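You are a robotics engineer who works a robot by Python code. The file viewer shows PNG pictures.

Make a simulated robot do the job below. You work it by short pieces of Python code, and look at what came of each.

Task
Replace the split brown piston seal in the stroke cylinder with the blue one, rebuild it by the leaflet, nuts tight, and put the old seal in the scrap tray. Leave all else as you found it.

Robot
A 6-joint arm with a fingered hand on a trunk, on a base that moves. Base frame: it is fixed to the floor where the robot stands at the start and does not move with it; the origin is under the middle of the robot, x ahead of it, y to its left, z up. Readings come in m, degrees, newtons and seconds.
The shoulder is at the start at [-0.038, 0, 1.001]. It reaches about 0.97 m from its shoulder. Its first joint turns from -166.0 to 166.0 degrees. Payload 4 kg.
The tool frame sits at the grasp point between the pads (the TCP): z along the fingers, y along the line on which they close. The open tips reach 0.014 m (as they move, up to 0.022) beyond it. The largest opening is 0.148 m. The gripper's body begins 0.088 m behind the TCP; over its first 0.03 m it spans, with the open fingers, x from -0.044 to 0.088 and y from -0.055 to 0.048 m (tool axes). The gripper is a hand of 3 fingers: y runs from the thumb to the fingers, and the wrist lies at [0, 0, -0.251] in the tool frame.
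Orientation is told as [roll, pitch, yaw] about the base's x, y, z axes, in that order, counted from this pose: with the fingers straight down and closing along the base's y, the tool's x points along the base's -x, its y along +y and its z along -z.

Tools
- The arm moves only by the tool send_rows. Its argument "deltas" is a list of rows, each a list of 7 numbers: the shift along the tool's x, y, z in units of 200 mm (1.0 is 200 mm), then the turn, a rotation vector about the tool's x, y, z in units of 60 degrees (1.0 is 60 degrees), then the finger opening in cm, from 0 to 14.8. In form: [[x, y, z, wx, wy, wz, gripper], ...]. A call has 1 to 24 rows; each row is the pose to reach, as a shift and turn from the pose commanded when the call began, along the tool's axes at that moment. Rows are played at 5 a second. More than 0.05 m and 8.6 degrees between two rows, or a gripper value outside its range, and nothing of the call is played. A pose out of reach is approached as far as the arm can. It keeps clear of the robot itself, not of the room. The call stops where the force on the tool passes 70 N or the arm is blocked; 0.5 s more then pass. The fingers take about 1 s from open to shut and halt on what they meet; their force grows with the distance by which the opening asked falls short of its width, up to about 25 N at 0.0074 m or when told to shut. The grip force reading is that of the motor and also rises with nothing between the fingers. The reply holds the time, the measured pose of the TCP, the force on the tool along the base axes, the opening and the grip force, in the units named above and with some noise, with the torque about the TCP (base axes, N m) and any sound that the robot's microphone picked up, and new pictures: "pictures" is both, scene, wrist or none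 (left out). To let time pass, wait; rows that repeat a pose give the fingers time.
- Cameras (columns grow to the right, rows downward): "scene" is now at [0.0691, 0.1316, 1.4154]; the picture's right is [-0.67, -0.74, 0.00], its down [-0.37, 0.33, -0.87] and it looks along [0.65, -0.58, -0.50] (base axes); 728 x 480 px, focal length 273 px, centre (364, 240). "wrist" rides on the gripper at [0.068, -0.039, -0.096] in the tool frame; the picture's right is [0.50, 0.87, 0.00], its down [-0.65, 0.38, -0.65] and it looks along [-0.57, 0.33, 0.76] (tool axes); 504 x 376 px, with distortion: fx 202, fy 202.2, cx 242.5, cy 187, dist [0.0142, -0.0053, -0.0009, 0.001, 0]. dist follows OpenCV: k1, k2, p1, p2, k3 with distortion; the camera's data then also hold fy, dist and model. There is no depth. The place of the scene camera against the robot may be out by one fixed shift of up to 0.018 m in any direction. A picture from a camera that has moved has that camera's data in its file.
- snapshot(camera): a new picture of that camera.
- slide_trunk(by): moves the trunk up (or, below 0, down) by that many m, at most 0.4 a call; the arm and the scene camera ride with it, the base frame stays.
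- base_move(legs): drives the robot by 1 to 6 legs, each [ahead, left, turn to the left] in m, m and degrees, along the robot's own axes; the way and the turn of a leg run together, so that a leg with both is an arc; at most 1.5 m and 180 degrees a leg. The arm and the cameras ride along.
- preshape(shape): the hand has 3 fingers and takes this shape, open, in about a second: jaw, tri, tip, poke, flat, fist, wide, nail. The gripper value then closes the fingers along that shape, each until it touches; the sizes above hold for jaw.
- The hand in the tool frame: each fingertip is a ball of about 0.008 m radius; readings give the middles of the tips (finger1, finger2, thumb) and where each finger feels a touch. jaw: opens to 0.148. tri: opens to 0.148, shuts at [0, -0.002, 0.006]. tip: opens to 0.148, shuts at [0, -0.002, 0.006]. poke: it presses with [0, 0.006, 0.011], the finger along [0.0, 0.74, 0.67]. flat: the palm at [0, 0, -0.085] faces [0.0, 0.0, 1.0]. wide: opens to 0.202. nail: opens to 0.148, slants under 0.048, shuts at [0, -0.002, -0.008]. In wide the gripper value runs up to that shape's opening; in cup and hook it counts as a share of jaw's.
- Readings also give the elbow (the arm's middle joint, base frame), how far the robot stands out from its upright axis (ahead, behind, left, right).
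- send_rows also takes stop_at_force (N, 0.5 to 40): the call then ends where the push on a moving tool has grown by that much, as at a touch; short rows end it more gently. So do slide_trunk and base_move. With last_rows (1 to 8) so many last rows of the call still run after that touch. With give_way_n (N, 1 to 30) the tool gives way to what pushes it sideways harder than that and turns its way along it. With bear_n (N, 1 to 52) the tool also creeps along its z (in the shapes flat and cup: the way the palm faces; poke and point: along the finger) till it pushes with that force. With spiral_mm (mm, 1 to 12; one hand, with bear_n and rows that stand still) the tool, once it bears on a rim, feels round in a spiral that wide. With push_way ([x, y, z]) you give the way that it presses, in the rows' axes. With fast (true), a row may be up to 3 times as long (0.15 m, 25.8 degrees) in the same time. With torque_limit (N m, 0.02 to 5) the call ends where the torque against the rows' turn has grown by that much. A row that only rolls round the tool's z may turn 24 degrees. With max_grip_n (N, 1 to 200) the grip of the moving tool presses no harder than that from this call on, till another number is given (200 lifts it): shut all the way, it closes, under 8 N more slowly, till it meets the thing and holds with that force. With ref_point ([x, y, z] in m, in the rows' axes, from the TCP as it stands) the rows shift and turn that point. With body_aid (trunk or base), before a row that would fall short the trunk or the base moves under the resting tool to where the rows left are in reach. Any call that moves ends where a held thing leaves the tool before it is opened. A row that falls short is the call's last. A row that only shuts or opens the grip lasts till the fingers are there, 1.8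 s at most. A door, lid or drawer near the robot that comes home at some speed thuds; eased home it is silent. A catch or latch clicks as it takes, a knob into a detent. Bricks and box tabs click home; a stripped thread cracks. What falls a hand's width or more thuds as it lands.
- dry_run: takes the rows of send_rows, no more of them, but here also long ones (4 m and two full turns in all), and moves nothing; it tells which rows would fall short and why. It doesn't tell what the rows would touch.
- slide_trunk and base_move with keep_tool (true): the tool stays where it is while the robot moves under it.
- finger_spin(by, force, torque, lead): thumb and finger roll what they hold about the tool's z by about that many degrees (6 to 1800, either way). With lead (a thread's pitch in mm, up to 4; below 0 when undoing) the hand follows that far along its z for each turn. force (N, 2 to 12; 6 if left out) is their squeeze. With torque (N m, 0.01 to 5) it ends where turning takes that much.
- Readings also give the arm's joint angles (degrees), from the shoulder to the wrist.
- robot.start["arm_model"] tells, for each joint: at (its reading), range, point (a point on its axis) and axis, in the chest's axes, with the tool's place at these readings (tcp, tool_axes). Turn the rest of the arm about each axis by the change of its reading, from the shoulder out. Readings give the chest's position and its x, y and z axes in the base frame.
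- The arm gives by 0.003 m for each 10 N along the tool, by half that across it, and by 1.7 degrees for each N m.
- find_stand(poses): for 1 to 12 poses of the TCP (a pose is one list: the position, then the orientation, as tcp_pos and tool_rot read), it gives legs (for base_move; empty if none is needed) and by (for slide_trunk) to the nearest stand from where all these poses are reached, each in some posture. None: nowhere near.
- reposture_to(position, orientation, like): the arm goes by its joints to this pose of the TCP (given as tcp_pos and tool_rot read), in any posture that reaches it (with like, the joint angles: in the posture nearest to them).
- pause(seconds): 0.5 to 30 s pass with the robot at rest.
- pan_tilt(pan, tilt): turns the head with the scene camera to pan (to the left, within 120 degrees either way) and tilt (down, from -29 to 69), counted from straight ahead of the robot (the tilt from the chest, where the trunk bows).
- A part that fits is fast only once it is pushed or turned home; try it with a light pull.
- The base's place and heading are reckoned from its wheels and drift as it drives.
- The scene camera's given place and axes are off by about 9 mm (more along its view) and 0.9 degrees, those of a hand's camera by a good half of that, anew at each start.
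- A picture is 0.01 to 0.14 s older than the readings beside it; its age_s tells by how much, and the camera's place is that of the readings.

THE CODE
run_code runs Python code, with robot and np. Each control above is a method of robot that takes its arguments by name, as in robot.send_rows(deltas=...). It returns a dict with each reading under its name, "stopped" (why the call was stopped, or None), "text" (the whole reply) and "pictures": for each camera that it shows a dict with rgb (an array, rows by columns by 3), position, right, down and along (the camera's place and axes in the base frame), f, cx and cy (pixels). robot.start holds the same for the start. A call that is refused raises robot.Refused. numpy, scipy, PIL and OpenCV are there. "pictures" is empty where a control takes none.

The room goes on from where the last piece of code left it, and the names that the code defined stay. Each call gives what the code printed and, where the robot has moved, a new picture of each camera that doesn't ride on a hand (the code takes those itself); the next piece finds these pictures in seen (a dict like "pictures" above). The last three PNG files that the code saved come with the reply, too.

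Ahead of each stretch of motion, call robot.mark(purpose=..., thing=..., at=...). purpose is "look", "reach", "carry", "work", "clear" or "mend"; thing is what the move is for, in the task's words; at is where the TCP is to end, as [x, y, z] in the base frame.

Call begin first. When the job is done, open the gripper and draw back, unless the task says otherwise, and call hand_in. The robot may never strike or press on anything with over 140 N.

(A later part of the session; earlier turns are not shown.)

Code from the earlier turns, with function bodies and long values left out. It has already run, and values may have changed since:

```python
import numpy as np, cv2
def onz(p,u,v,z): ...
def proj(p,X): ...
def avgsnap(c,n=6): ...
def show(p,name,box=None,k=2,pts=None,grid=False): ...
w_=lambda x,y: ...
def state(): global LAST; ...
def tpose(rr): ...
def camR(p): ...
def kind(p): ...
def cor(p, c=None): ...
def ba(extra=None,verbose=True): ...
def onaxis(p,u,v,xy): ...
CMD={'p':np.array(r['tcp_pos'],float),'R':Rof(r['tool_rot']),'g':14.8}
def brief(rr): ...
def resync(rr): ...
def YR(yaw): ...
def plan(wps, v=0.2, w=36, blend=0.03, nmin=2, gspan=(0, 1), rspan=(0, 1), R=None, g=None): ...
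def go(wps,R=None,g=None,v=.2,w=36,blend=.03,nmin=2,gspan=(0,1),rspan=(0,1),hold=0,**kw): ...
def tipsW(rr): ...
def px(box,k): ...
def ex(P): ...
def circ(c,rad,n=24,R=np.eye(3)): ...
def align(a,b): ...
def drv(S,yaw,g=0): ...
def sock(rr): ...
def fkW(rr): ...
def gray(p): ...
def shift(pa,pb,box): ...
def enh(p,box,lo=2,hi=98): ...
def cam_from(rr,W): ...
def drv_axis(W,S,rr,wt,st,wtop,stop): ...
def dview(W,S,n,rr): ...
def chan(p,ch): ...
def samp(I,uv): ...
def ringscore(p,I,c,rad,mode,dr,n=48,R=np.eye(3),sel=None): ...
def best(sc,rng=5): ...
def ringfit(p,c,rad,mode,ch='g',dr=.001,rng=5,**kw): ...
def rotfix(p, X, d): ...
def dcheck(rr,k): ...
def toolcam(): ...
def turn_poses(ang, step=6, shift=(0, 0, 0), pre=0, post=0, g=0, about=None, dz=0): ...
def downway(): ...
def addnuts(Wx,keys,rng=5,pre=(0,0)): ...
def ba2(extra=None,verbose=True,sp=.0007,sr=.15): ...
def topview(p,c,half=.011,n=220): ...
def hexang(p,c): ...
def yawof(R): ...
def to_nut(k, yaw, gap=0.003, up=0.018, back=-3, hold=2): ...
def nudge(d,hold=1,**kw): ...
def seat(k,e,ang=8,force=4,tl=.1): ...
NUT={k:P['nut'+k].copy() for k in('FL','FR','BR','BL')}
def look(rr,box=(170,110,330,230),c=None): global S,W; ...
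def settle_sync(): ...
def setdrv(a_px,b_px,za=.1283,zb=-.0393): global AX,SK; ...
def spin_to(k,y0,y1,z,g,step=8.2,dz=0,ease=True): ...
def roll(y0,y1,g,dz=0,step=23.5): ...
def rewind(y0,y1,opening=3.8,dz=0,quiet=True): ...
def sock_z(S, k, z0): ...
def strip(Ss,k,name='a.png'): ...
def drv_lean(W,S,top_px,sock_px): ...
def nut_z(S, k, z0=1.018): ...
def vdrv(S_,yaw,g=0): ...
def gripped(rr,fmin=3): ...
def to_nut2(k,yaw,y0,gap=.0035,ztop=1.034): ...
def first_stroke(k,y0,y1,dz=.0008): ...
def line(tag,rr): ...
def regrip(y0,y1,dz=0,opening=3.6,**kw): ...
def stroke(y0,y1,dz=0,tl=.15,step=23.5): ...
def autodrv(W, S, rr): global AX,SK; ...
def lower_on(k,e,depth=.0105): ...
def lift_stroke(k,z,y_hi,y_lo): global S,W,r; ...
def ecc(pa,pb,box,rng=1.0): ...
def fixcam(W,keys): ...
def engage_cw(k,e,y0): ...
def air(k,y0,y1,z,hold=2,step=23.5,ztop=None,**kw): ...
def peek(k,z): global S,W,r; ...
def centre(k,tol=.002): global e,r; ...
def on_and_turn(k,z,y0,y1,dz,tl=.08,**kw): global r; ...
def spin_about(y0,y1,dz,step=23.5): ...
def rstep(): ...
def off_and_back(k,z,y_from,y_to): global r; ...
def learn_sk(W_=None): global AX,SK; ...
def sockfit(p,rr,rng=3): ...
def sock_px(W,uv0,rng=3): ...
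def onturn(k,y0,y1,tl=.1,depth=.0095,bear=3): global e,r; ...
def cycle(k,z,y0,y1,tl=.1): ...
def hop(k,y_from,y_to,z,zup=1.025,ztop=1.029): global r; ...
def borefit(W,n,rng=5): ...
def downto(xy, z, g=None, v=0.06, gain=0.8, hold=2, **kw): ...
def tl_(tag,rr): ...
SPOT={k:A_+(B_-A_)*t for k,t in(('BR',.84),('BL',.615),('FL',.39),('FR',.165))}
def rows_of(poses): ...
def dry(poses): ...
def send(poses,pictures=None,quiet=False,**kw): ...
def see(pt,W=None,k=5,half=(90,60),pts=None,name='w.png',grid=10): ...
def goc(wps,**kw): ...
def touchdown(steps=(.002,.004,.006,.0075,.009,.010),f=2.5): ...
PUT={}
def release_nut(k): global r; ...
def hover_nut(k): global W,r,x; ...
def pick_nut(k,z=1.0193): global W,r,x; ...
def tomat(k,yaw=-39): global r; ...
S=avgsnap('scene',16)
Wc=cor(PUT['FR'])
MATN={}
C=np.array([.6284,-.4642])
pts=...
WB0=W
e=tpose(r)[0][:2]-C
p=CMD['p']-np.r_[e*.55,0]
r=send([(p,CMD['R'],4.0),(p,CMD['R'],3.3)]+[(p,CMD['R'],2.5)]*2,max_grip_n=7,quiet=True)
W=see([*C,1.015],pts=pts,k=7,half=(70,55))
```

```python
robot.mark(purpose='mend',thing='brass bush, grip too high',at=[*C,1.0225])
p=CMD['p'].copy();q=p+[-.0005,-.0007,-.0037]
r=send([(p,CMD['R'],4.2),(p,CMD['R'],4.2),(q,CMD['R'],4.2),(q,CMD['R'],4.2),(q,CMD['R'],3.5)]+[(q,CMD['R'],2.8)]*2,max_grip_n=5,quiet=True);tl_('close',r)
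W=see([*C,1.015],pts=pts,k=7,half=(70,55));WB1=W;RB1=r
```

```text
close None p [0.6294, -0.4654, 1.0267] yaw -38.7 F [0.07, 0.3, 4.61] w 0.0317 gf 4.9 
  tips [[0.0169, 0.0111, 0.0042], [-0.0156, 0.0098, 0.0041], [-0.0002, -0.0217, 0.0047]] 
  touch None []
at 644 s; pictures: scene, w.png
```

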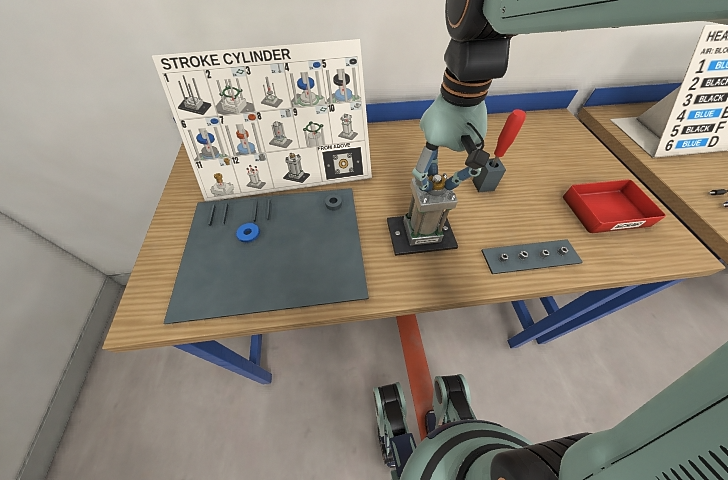

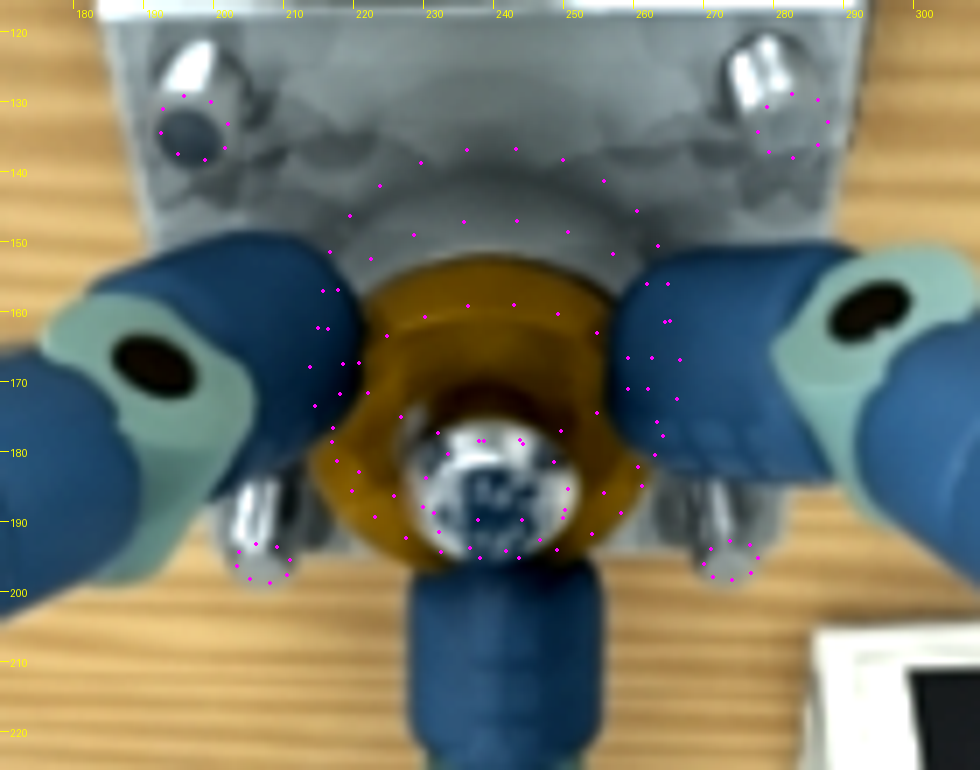

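```python
robot.mark(purpose='carry',thing='brass bush, to the big mat',at=[0.56,-0.26,0.90])
q=CMD['p'].copy()
r=send([(q+[0,0,z],CMD['R'],2.8) for z in(.003,.006,.009,.012,.015)],quiet=True);tl_('lift',r)
W=see([*C,1.015],pts=pts,k=7,half=(70,55))
```

```text
lift stopped in row 5: the held thing left the tool; the commanded pose is now the measured one p [0.628, -0.4637, 1.0376] yaw -38.7 F [0.4, 0.3, 0.2] w 0.0282 gf 0.0 
  tips [[0.0186, 0.0114, 0.0064], [-0.0184, 0.0116, 0.0055], [-0.0008, -0.0226, 0.0058]] 
  touch None []
at 646 s; pictures: scene, w.png
```

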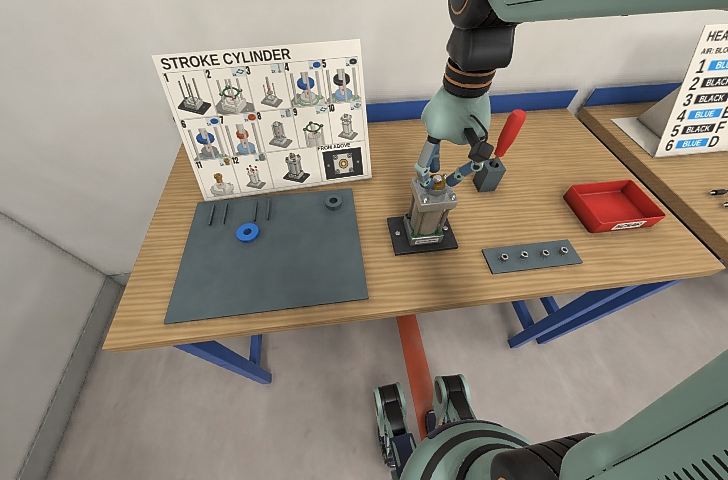

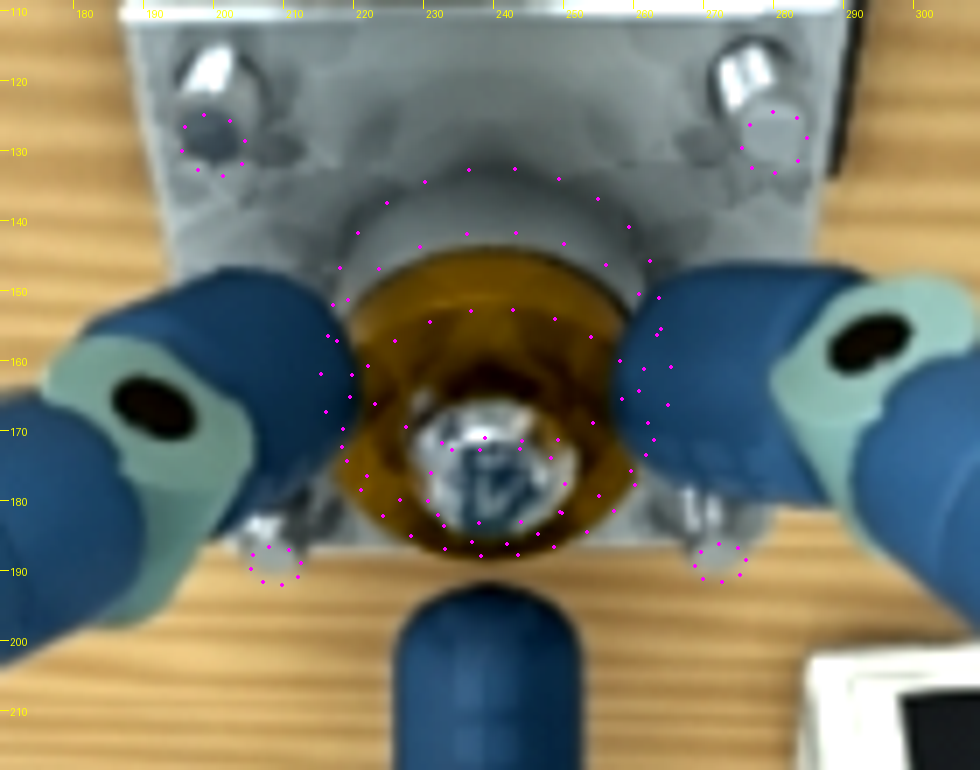

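```python
robot.mark(purpose='mend',thing='brass bush, grip anew',at=[*C,1.0235])
CMD['R']=YR(-38.6);p=CMD['p'].copy();q=np.array([.6288,-.4643,1.0235])
r=send([(p,CMD['R'],3.6),(p*.6+q*.4,CMD['R'],4.2),(p*.2+q*.8,CMD['R'],4.2),(q,CMD['R'],4.2),(q,CMD['R'],4.2)],quiet=True);tl_('down',r)
r=send([(q,CMD['R'],3.4),(q,CMD['R'],2.0),(q,CMD['R'],2.0)],max_grip_n=4,quiet=True);tl_('close',r)
W=see([*C,1.015],pts=pts,k=7,half=(70,55))
```

```text
down None p [0.6295, -0.4654, 1.0234] yaw -38.6 F [0.6, 0.1, 0.5] w 0.0415 gf 0.1 
  tips [[0.0245, 0.0144, 0.0066], [-0.0251, 0.0134, 0.0061], [-0.0003, -0.0291, 0.0061]] 
  touch None []
close None p [0.6283, -0.4653, 1.0283] yaw -38.6 F [-0.37, 0.14, 4.38] w 0.0247 gf 4.0 
  tips [[0.018, 0.011, 0.0062], [-0.0149, 0.0082, 0.0052], [0.0002, -0.02, 0.0062]] 
  touch None []
at 651 s; pictures: scene, w.png
```

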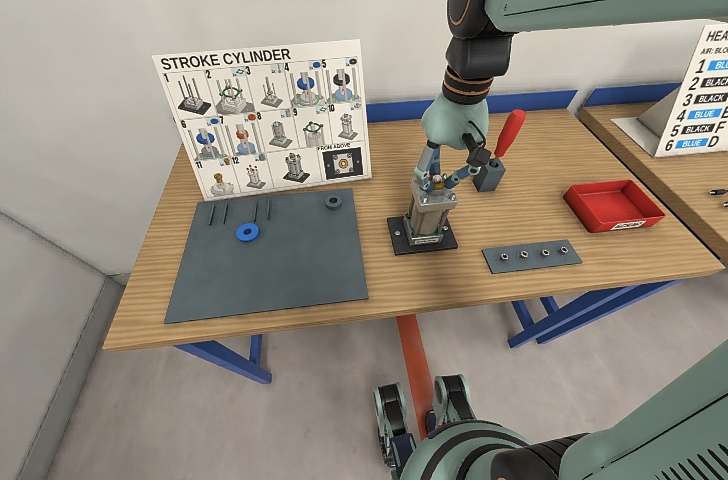

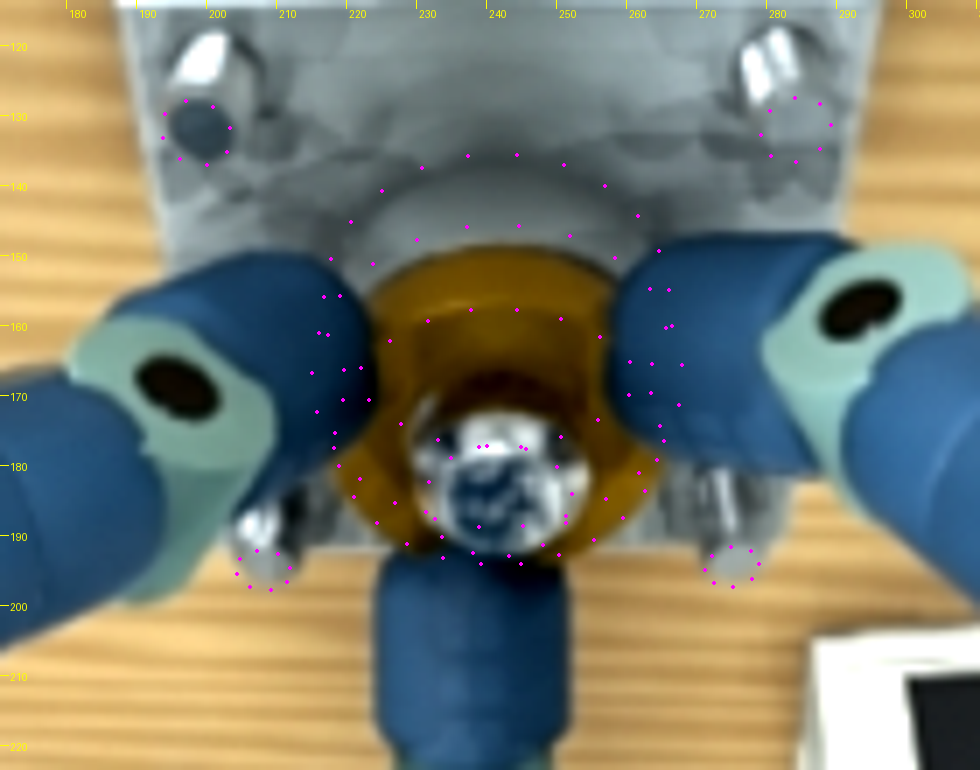

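```python
S=avgsnap('scene',24);W=avgsnap('wrist',16);print(r['text'])
T=tipsW(r);print(T)
b=(410,155,470,205);show(cor(enh(S,b)),'a.png',b,16,grid=5,pts=circ([*C,1.023],.0155)+circ([*C,1.0145],.0155)+list(T))
b=(195,135,285,215);show(cor(enh(W,b)),'w.png',b,11,grid=5,pts=list(T))
I=WB0['rgb'].astype(float);J=dict(WB0);J['rgb']=np.clip(255*(I/255)**.55,0,255).astype(np.uint8);show(J,'b.png',(205,120,275,185),14,grid=5)
```

```text
time_s: 649.4
tcp_pos: [0.6283, -0.4653, 1.0283]
tool_rot: [0.1, -0.1, -38.6]
wrist_force: [-0.3, -0.6, 13.9]
mean force: [-0.37, 0.14, 4.38]
wrist_torque: [0.07, 0.02, 0.05]
width: 0.0247
finger_force: 4.0
shape: tip
fingertips: [[0.018, 0.011, 0.0062], [-0.0149, 0.0082, 0.0052], [0.0002, -0.02, 0.0062]]
joint angles: [-2.2, -0.7, 0.0, 99.6, -0.4, 69.8, -57.5]
elbow: [0.292, -0.4286, 1.3636]
joints allow a turn about the tool's z of: [230.0, -110.0]
trunk travel left (down, up): [-0.15, 0.167]
robot x, y, heading: [0.2247, -0.4209, -8.2]
stands out: [0.466, 0.316, 0.343, 0.26]
chest position: [0.1587, -0.4122, 1.0063]
chest axes: [[0.9703, -0.1423, -0.1955], [0.1451, 0.9894, 0.0001], [0.1934, -0.0285, 0.9807]]
head pan, tilt: [-8.1, 55.0]
[array([ 0.6211, -0.4455,  1.0221]), array([ 0.6451, -0.4682,  1.0231]), array([ 0.6157, -0.4808,  1.0221])]
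at 663 s; pictures: a.png, w.png, b.png
```

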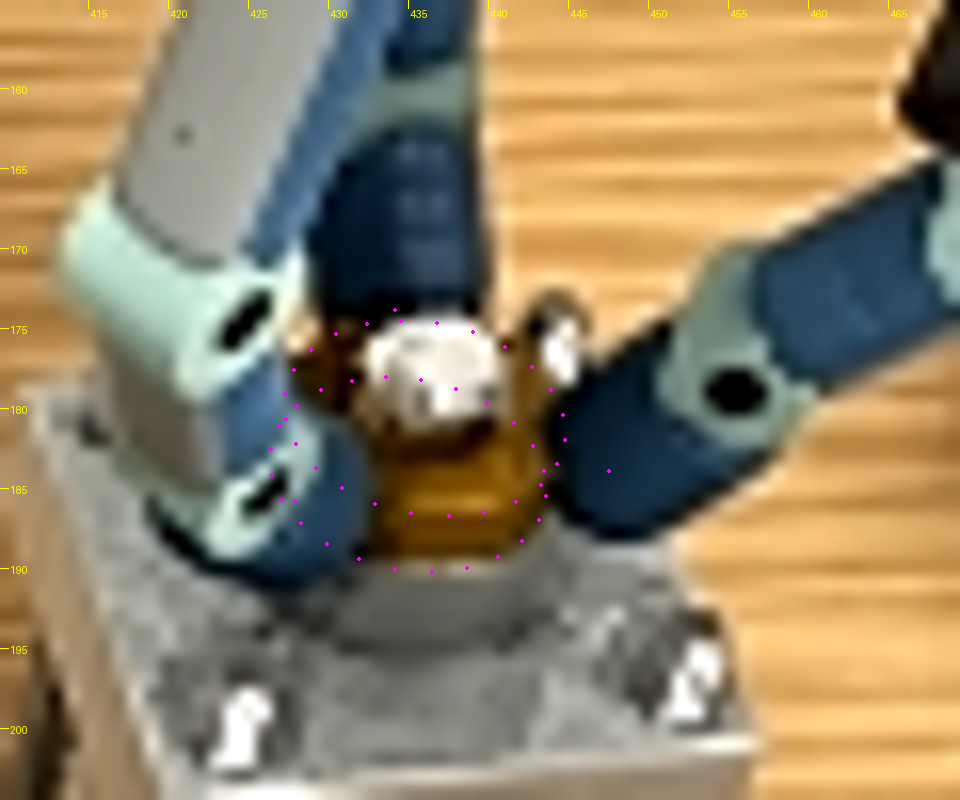

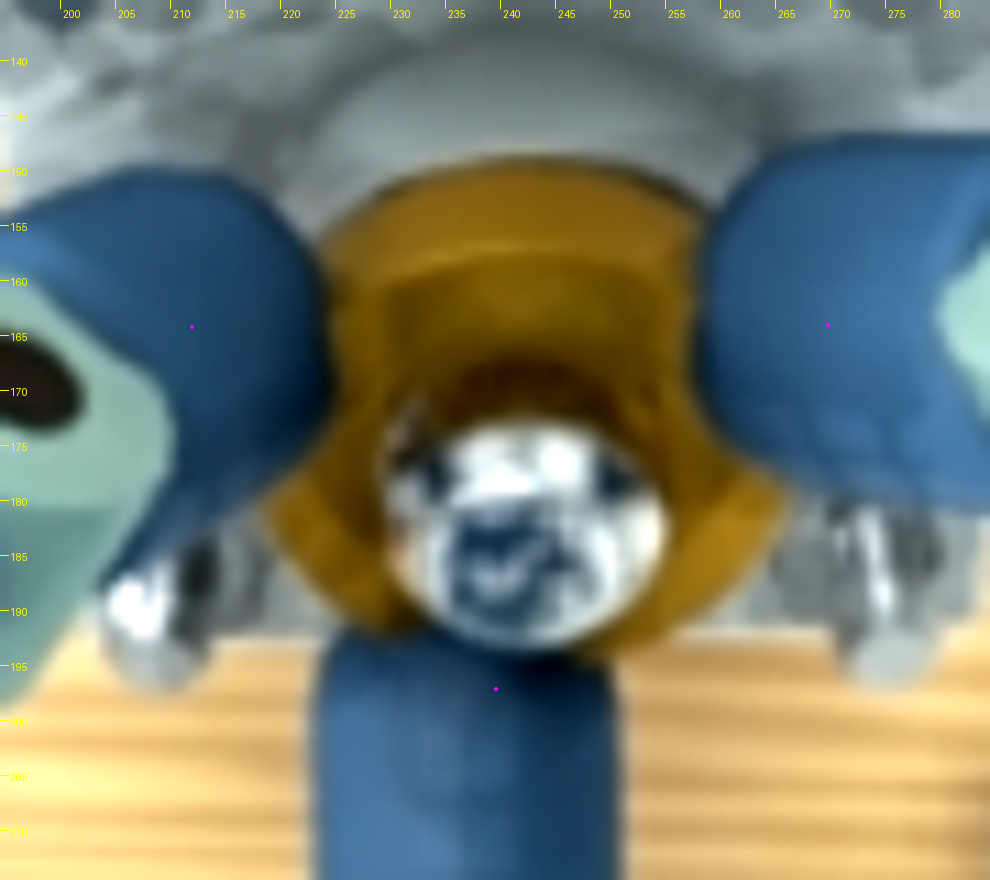

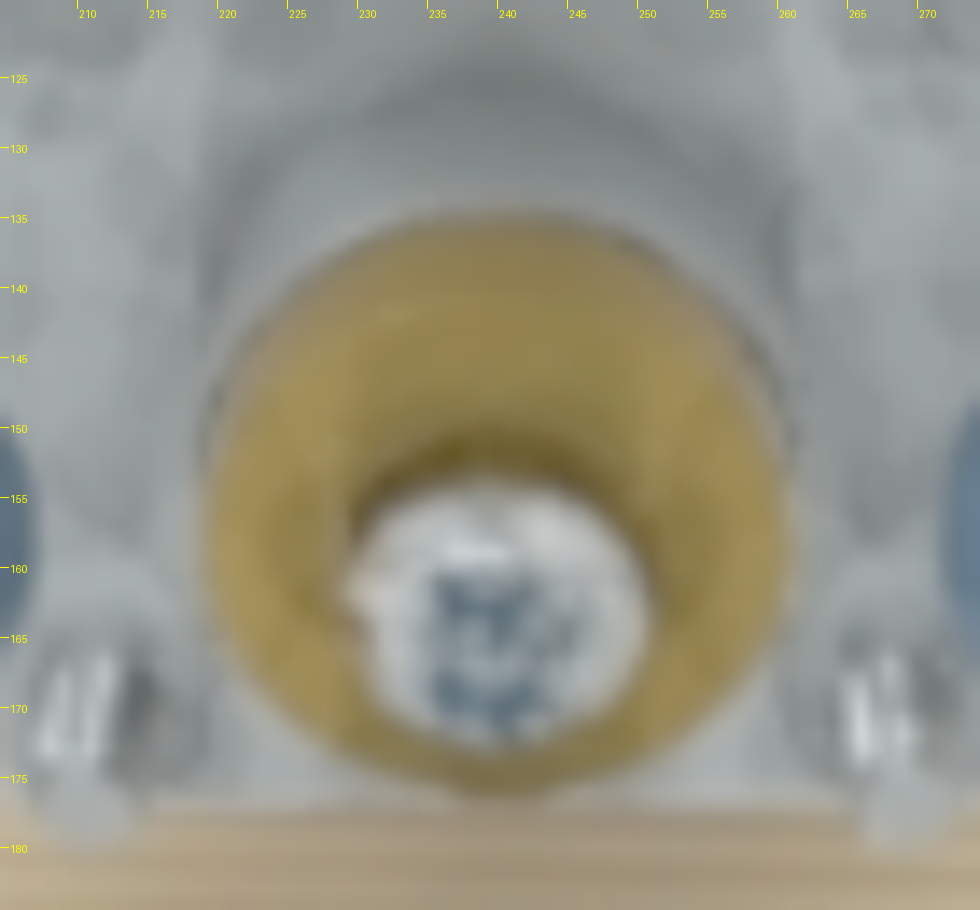

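```python
q=CMD['p'].copy()
r=send([(q+[0,0,z],CMD['R'],2.0) for z in(.002,.004,.005,.006,.007,.009,.011,.014)],max_grip_n=5,quiet=True);tl_('lift',r)
W=see([*C,1.015],pts=pts,k=7,half=(70,55))
```

```text
lift None p [0.629, -0.4653, 1.0365] yaw -38.6 F [0.7, 0.2, -1.0] w 0.0244 gf 3.3 
  tips [[0.0165, 0.0085, 0.0048], [-0.0136, 0.0066, 0.0056], [0.0002, -0.0175, 0.0035]] 
  touch [[0.0135, 0.0088, 0.0123], [-0.0114, 0.0085, 0.0133], None] []
at 668 s; pictures: scene, w.png
```

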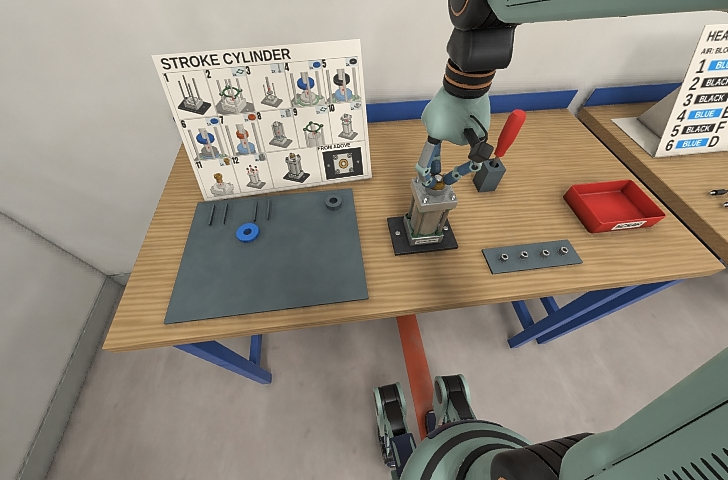

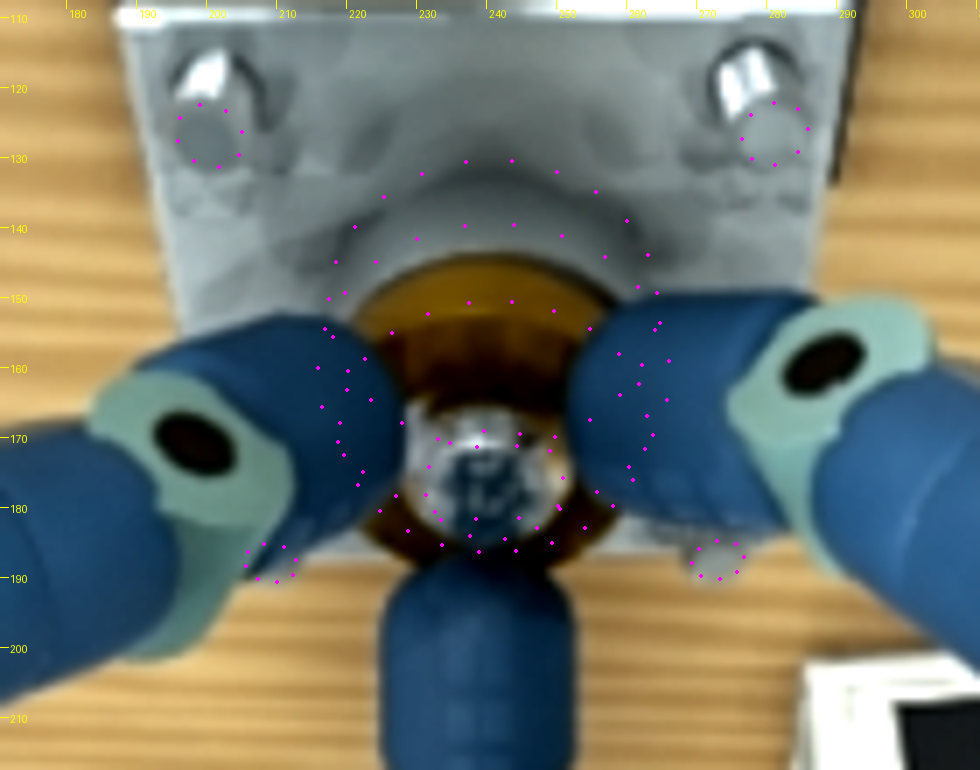

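```python
robot.mark(purpose='mend',thing='brass bush, grip with the nails',at=[*C,1.025])
r=robot.preshape(shape='nail');CMD['g']=14.8;LAST=r;print(r['text'][:700])
q=CMD['p'].copy()
r=send([(q,CMD['R'],4.4)]*2,quiet=True);tl_('nail',r)
W=see([*C,1.015],pts=list(tipsW(r)),k=7,half=(70,55))
S=avgsnap('scene',12);b=(400,145,480,205);show(cor(enh(S,b)),'a.png',b,12,grid=5,pts=list(tipsW(r)))
```

```text
time_s: 669.3
tcp_pos: [0.629, -0.4655, 1.0369]
tool_rot: [0.0, 0.0, -38.6]
wrist_force: [-0.3, 0.3, 0.4]
wrist_torque: [-0.03, 0.01, 0.01]
width: 0.1383
finger_force: 0.1
shape: nail
fingertips: [[0.0677, 0.0385, 0.0069], [-0.0679, 0.0388, 0.0069], [0.0004, -0.0801, 0.0066]]
joint angles: [-2.3, -1.2, 0.0, 98.7, -0.5, 71.2, -57.3]
elbow: [0.2917, -0.4306, 1.3634]
trunk travel left (down, up): [-0.15, 0.167]
robot x, y, heading: [0.2246, -0.4209, -8.2]
stands out: [0.492, 0.316, 0.344, 0.26]
chest position: [0.1592, -0.4121, 1.0063]
chest axes: [[0.9702, -0.1423, -0.196], [0.1451, 0.9894, 0.0], [0.194, -0.0284, 0.9806]]
head pan, tilt: [-8.1, 55.0]
nail None p [0.629, -0.4654, 1.0368] yaw -38.6 F [-0.01, -0.08, -0.07] w 0.0427 gf 0.2 
  tips [[0.0255, 0.0149, -0.008], [-0.026, 0.0153, -0.0081], [0.0001, -0.0303, -0.0087]] 
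  touch None []
at 672 s; pictures: scene, w.png, a.png
```

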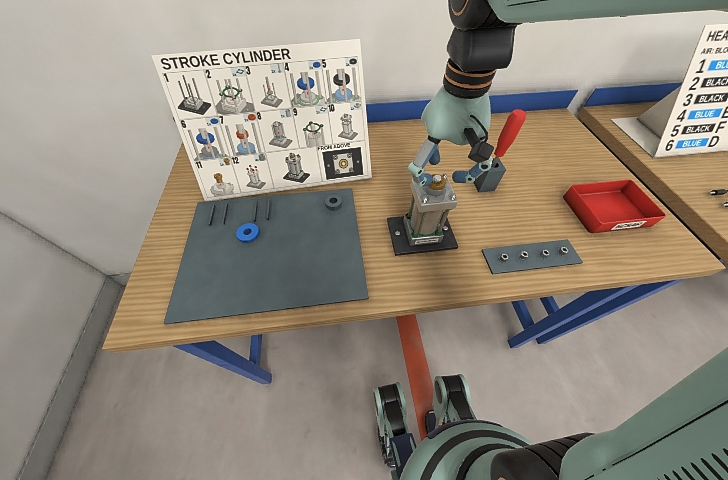

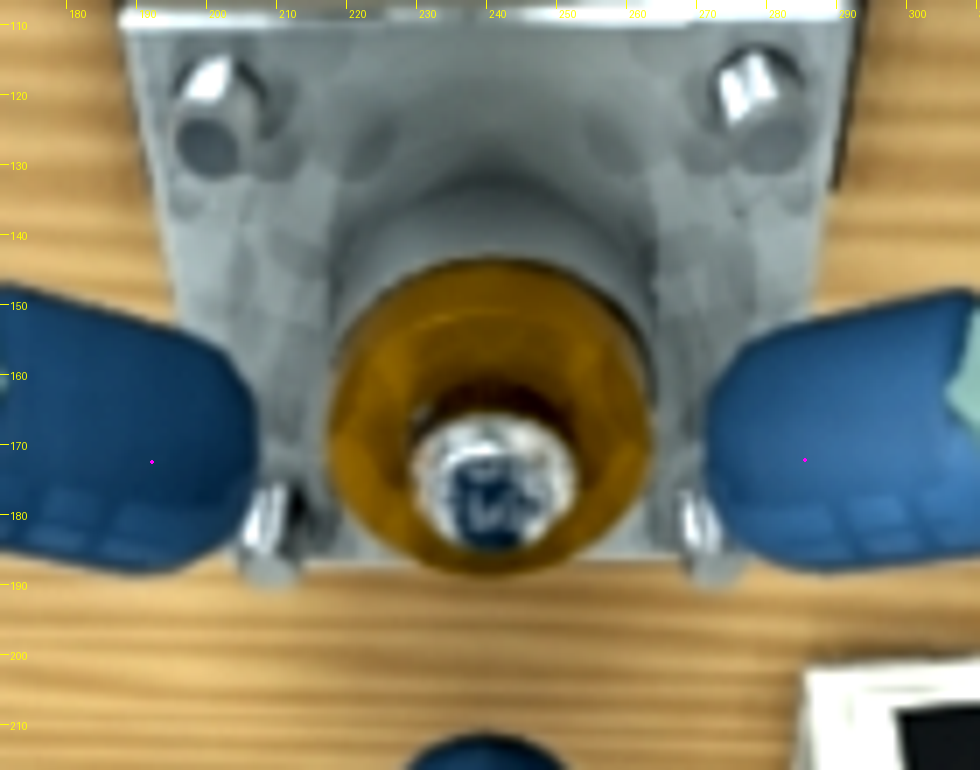

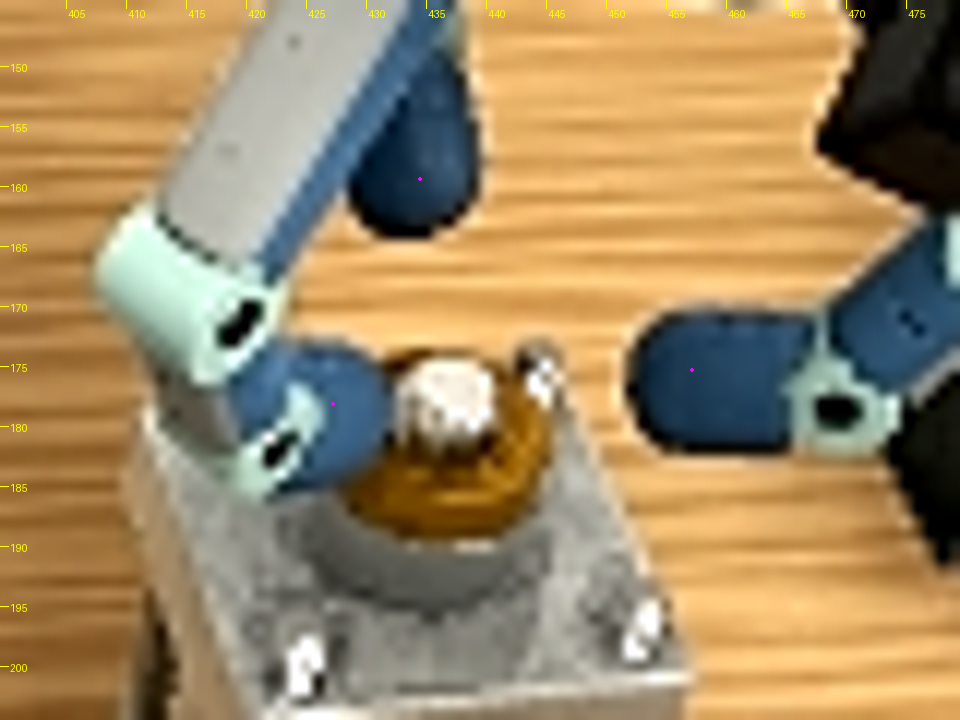

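```python
r=downto(C,1.0158,gain=.5,hold=2,v=.05);tl_('down',r)
q=CMD['p'].copy()
r=send([(q,CMD['R'],3.7),(q,CMD['R'],2.2),(q,CMD['R'],2.2)],max_grip_n=5,quiet=True);tl_('close',r);print(r['wrist_force'])
W=see([*C,1.015],pts=list(tipsW(r)),k=7,half=(70,55))
S=avgsnap('scene',12);b=(400,145,480,205);show(cor(enh(S,b)),'a.png',b,12,grid=5,pts=list(tipsW(r)))
```

```text
down None p [0.6281, -0.4632, 1.0165] yaw -38.6 F [0.54, 0.32, -0.26] w 0.0432 gf 0.1 
  tips [[0.0255, 0.0149, -0.008], [-0.026, 0.0153, -0.0081], [0.0001, -0.0303, -0.0087]] 
  touch None []
close None p [0.6281, -0.463, 1.016] yaw -38.6 F [-0.1, 0.06, 0.04] w 0.0275 gf 5.1 
  tips [[0.0173, 0.0108, -0.0079], [-0.0179, 0.0101, -0.0082], [0.0005, -0.0221, -0.0084]] 
  touch [[0.0131, 0.0077, -0.0083], [-0.0118, 0.0089, -0.0077], [0.0013, -0.0167, -0.0091]] []
[-0.5, 0.0, -0.2]
at 675 s; pictures: scene, w.png, a.png
```

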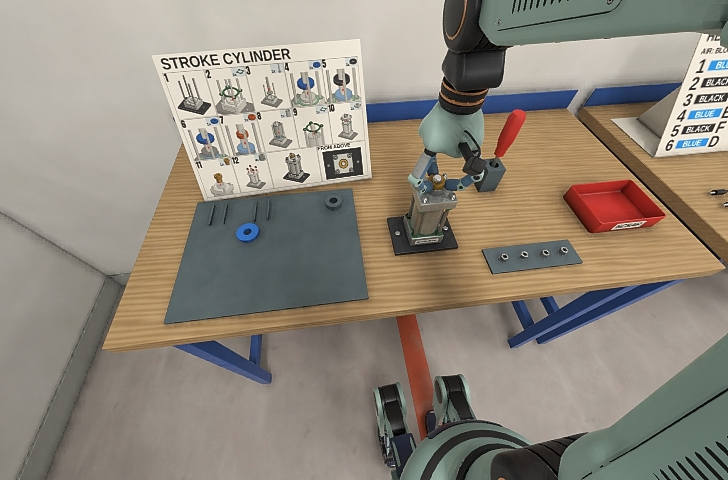

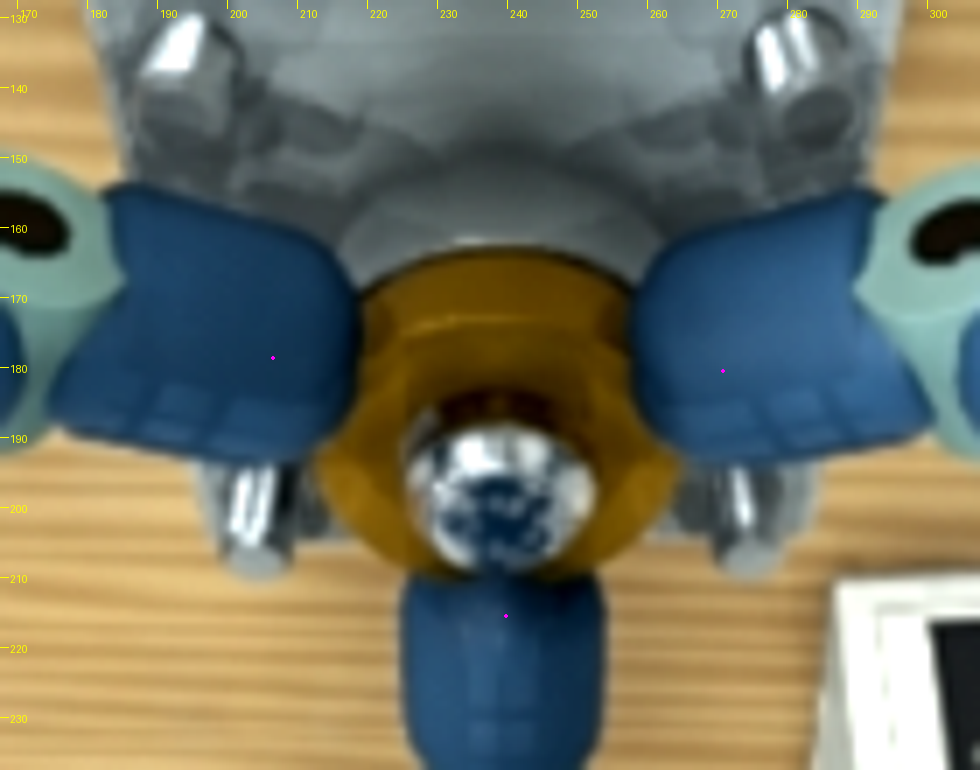

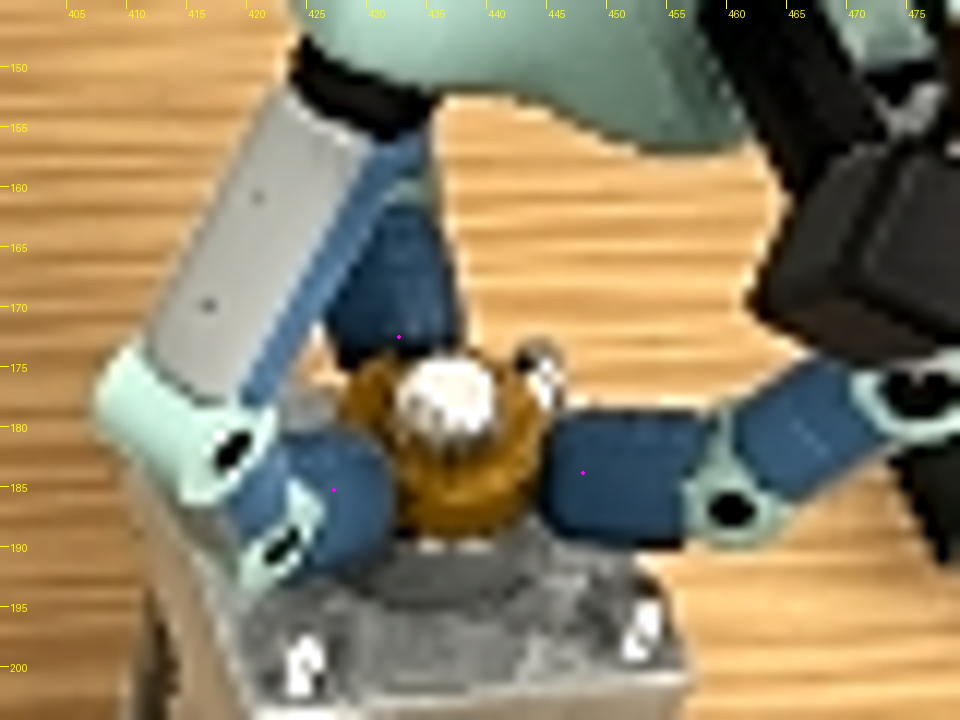

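```python
robot.mark(purpose='carry',thing='brass bush, to the big mat',at=[0.56,-0.26,0.89])
ZB=float(r['tcp_pos'][2]);q=CMD['p'].copy()
r=send([(q+[0,0,z],CMD['R'],2.2) for z in(.002,.005,.008,.012,.016)],quiet=True);tl_('lift',r)
W=see([*C,1.015],pts=list(tipsW(r)),k=7,half=(70,55))
```

```text
lift None p [0.6275, -0.4633, 1.0315] yaw -38.6 F [0.1, 0.5, -0.7] w 0.027 gf 5.5 
  tips [[0.0173, 0.0108, -0.0079], [-0.0179, 0.0101, -0.0082], [0.0005, -0.0221, -0.0084]] 
  touch [[0.0137, 0.0083, -0.008], [-0.0118, 0.0087, -0.0085], [0.0024, -0.016, -0.0094]] []
at 677 s; pictures: scene, w.png
```

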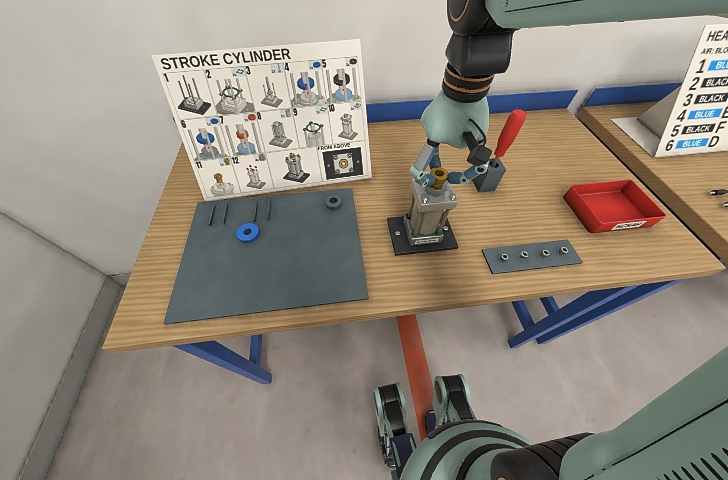

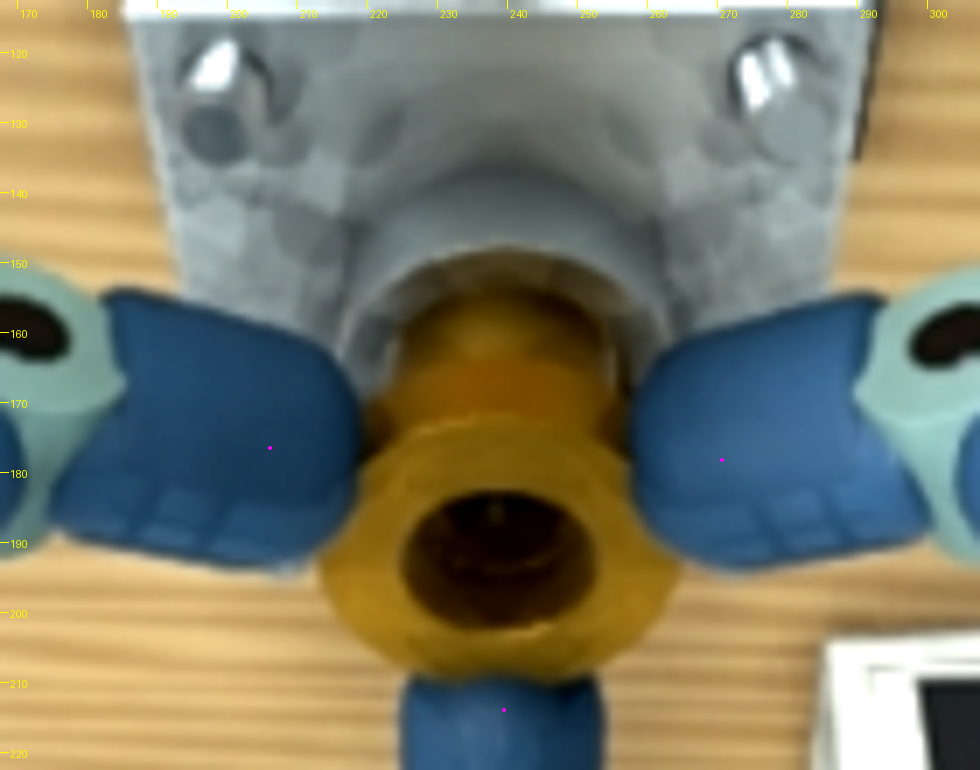

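```python
WBH=W;BUSH=np.array([.565,-.255])
r=goc([[*CMD['p'][:2],1.092],[.585,-.32,1.092],[*BUSH,1.0],[*BUSH,.925]],v=.2,blend=[.012,.05,.04],hold=1);tl_('over',r)
t=tpose(r)[0];ft=t+[0,0,1.023-ZB]
pts=circ(ft,.0155)+circ(ft-[0,0,.0085],.0155)+circ(ft-[0,0,.03],.011,12)
W=see(t,pts=pts,k=7,half=(70,55))
S=avgsnap('scene',12);u,v=proj(cor(S),t)[0];b=(int(u-35),int(v-25),int(u+35),int(v+35));show(cor(enh(S,b)),'a.png',b,13,grid=5,pts=pts)
b=(400,155,470,215);show(cor(enh(S,b)),'b.png',b,13,grid=5)
```

```text
over None p [0.566, -0.2554, 0.9254] yaw -38.6 F [0.5, 0.2, -0.2] w 0.027 gf 5.0 
  tips [[0.0184, 0.0099, -0.007], [-0.0171, 0.0093, -0.0092], [0.0002, -0.0238, -0.0082]] 
  touch [[0.0123, 0.0064, -0.007], [-0.0107, 0.0079, -0.0087], [0.0017, -0.0172, -0.0078]] []
at 680 s; pictures: scene, w.png, a.png, b.png
```

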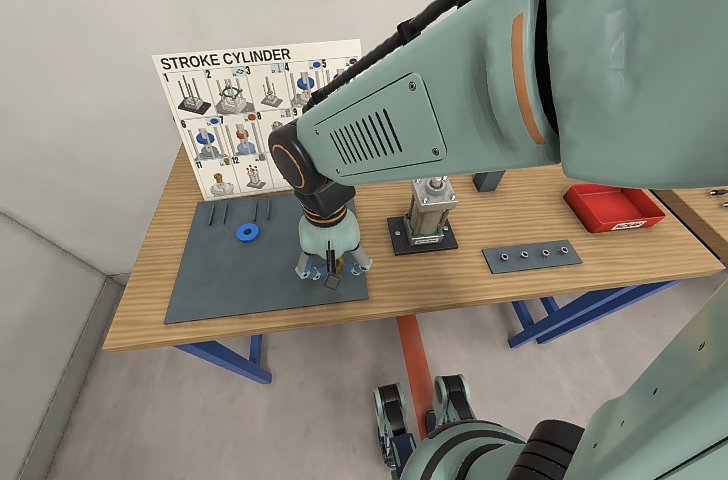

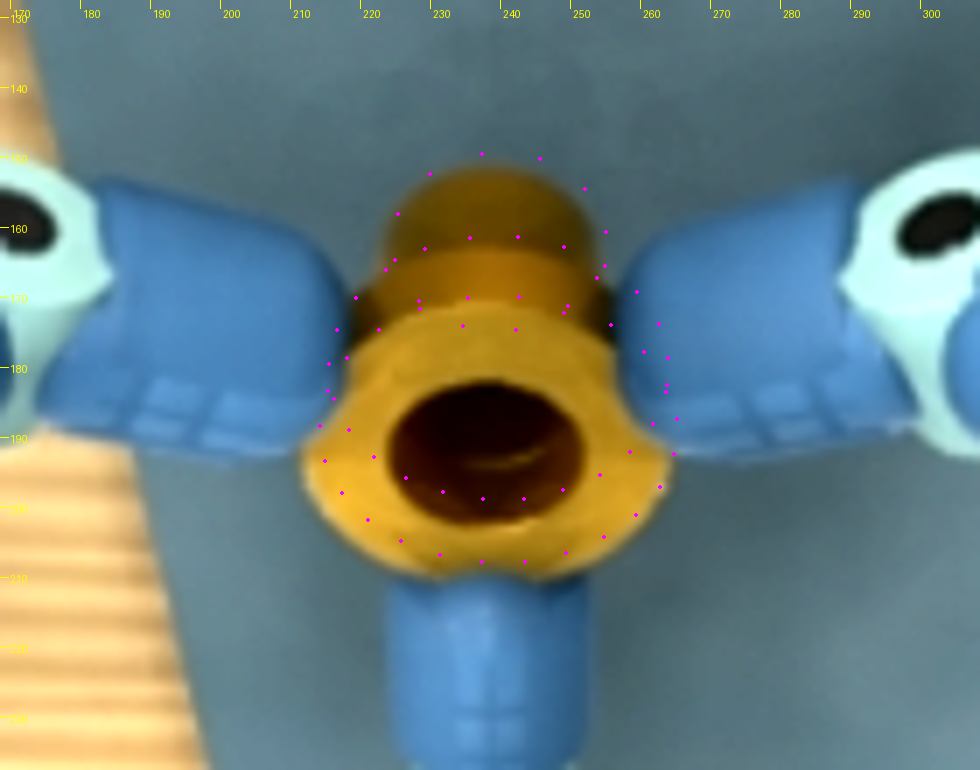

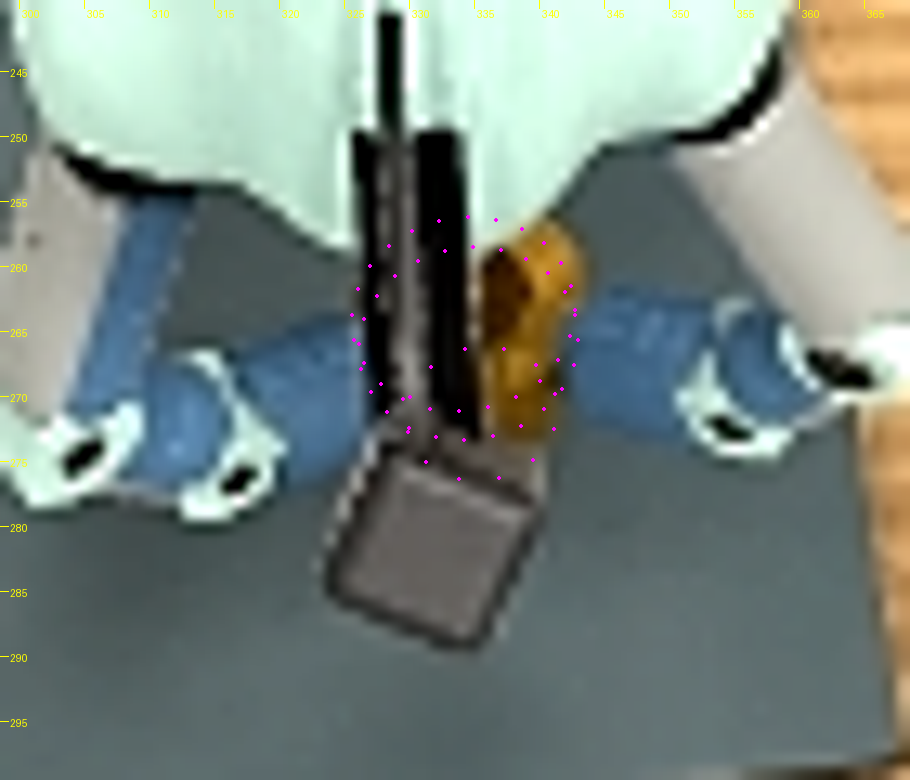

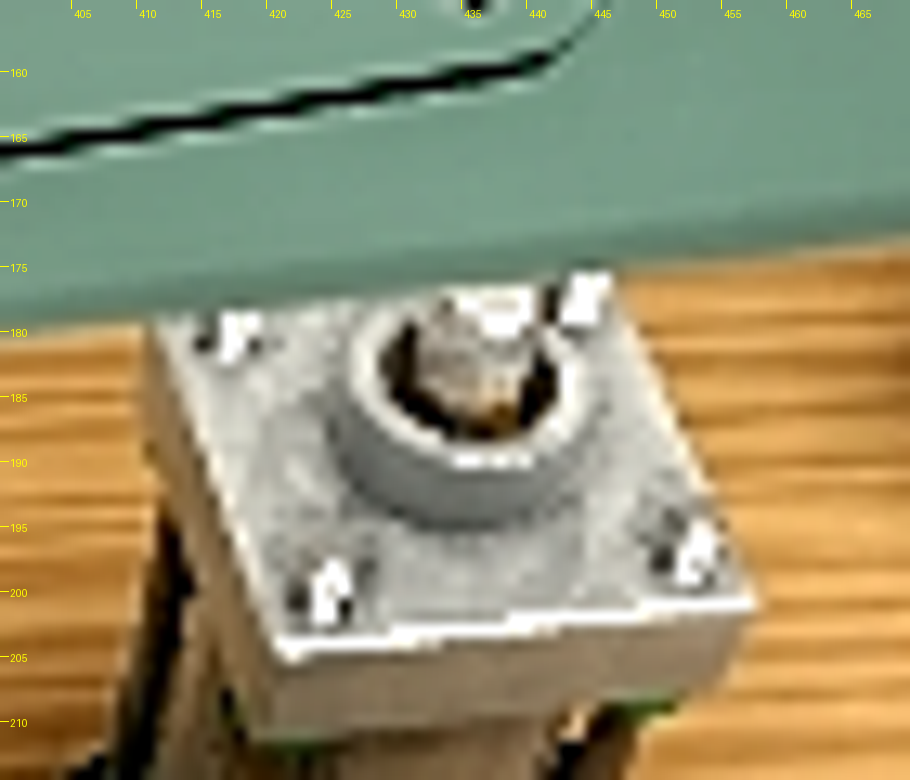

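```python
r=go([[*BUSH,.893]],v=.08,nmin=3,quiet=True)
r=touchdown((.002,.004,.006,.008,.010,.012),f=2.5);ZBM=r['tcp_pos'][2]
robot.mark(purpose='clear',thing='brass bush',at=[*BUSH,.93])
p=CMD['p'].copy();r=send([(p,CMD['R'],3.4),(p,CMD['R'],4.4),(p+[0,0,.002],CMD['R'],4.6),(p+[0,0,.015],CMD['R'],4.6),(p+[0,0,.04],CMD['R'],4.6)],quiet=True);tl_('open',r)
WBM=see([*BUSH,.8945],pts=circ([*BUSH,.8945],.0155)+circ([*BUSH,.8945],.0083),k=7,half=(70,55),name='a.png')
UX=np.array([np.cos(np.radians(-8.6)),np.sin(np.radians(-8.6))]);UY=np.array([-UX[1],UX[0]])
G=C+UX*.0045
robot.mark(purpose='reach',thing='top cap',at=[*G,1.003]);p=CMD['p'].copy()
r=goc([[p[0],p[1],1.0],[.585,-.32,1.065],[*G,1.065],[*G,1.036]],v=.22,blend=[.03,.04,.015],hold=1);tl_('hover',r)
ROD={k:np.array([*NUT[k][:2],1.012]) for k in NUT}
pts=circ([*C,1.014],.0175)+sum([circ(ROD[j],.003,8) for j in ROD],[])
WC0=see([*C,1.01],pts=pts,k=7,half=(70,55))
```

```text
down stopped in row 5: the force on the tool changed by as much as was asked; the commanded pose now lies on the row's line, as far along as the tool got p [0.5659, -0.2565, 0.8875] yaw -38.6 F [0.4, 0.4, 1.0] w 0.0274 gf 5.0 
  tips [[0.0176, 0.0103, -0.0085], [-0.0171, 0.0093, -0.0092], [-0.0002, -0.0227, -0.0089]] 
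  touch [[0.0133, 0.0068, -0.0089], [-0.0124, 0.0077, -0.0094], [0.0026, -0.017, -0.0086]] []
open None p [0.5652, -0.2549, 0.9272] yaw -38.6 F [0.1, 0.2, 0.2] w 0.0478 gf 0.0 
  tips [[0.0272, 0.0147, -0.0075], [-0.0274, 0.016, -0.0076], [0.0003, -0.0314, -0.0077]] 
  touch None []
hover None p [0.6322, -0.4651, 1.034] yaw -38.6 F [1.2, 0.3, -0.5] w 0.0478 gf 0.1 
  tips [[0.0272, 0.0147, -0.0075], [-0.0274, 0.016, -0.0076], [0.0003, -0.0314, -0.0077]] 
  touch None []
at 687 s; pictures: scene, a.png, w.png
```

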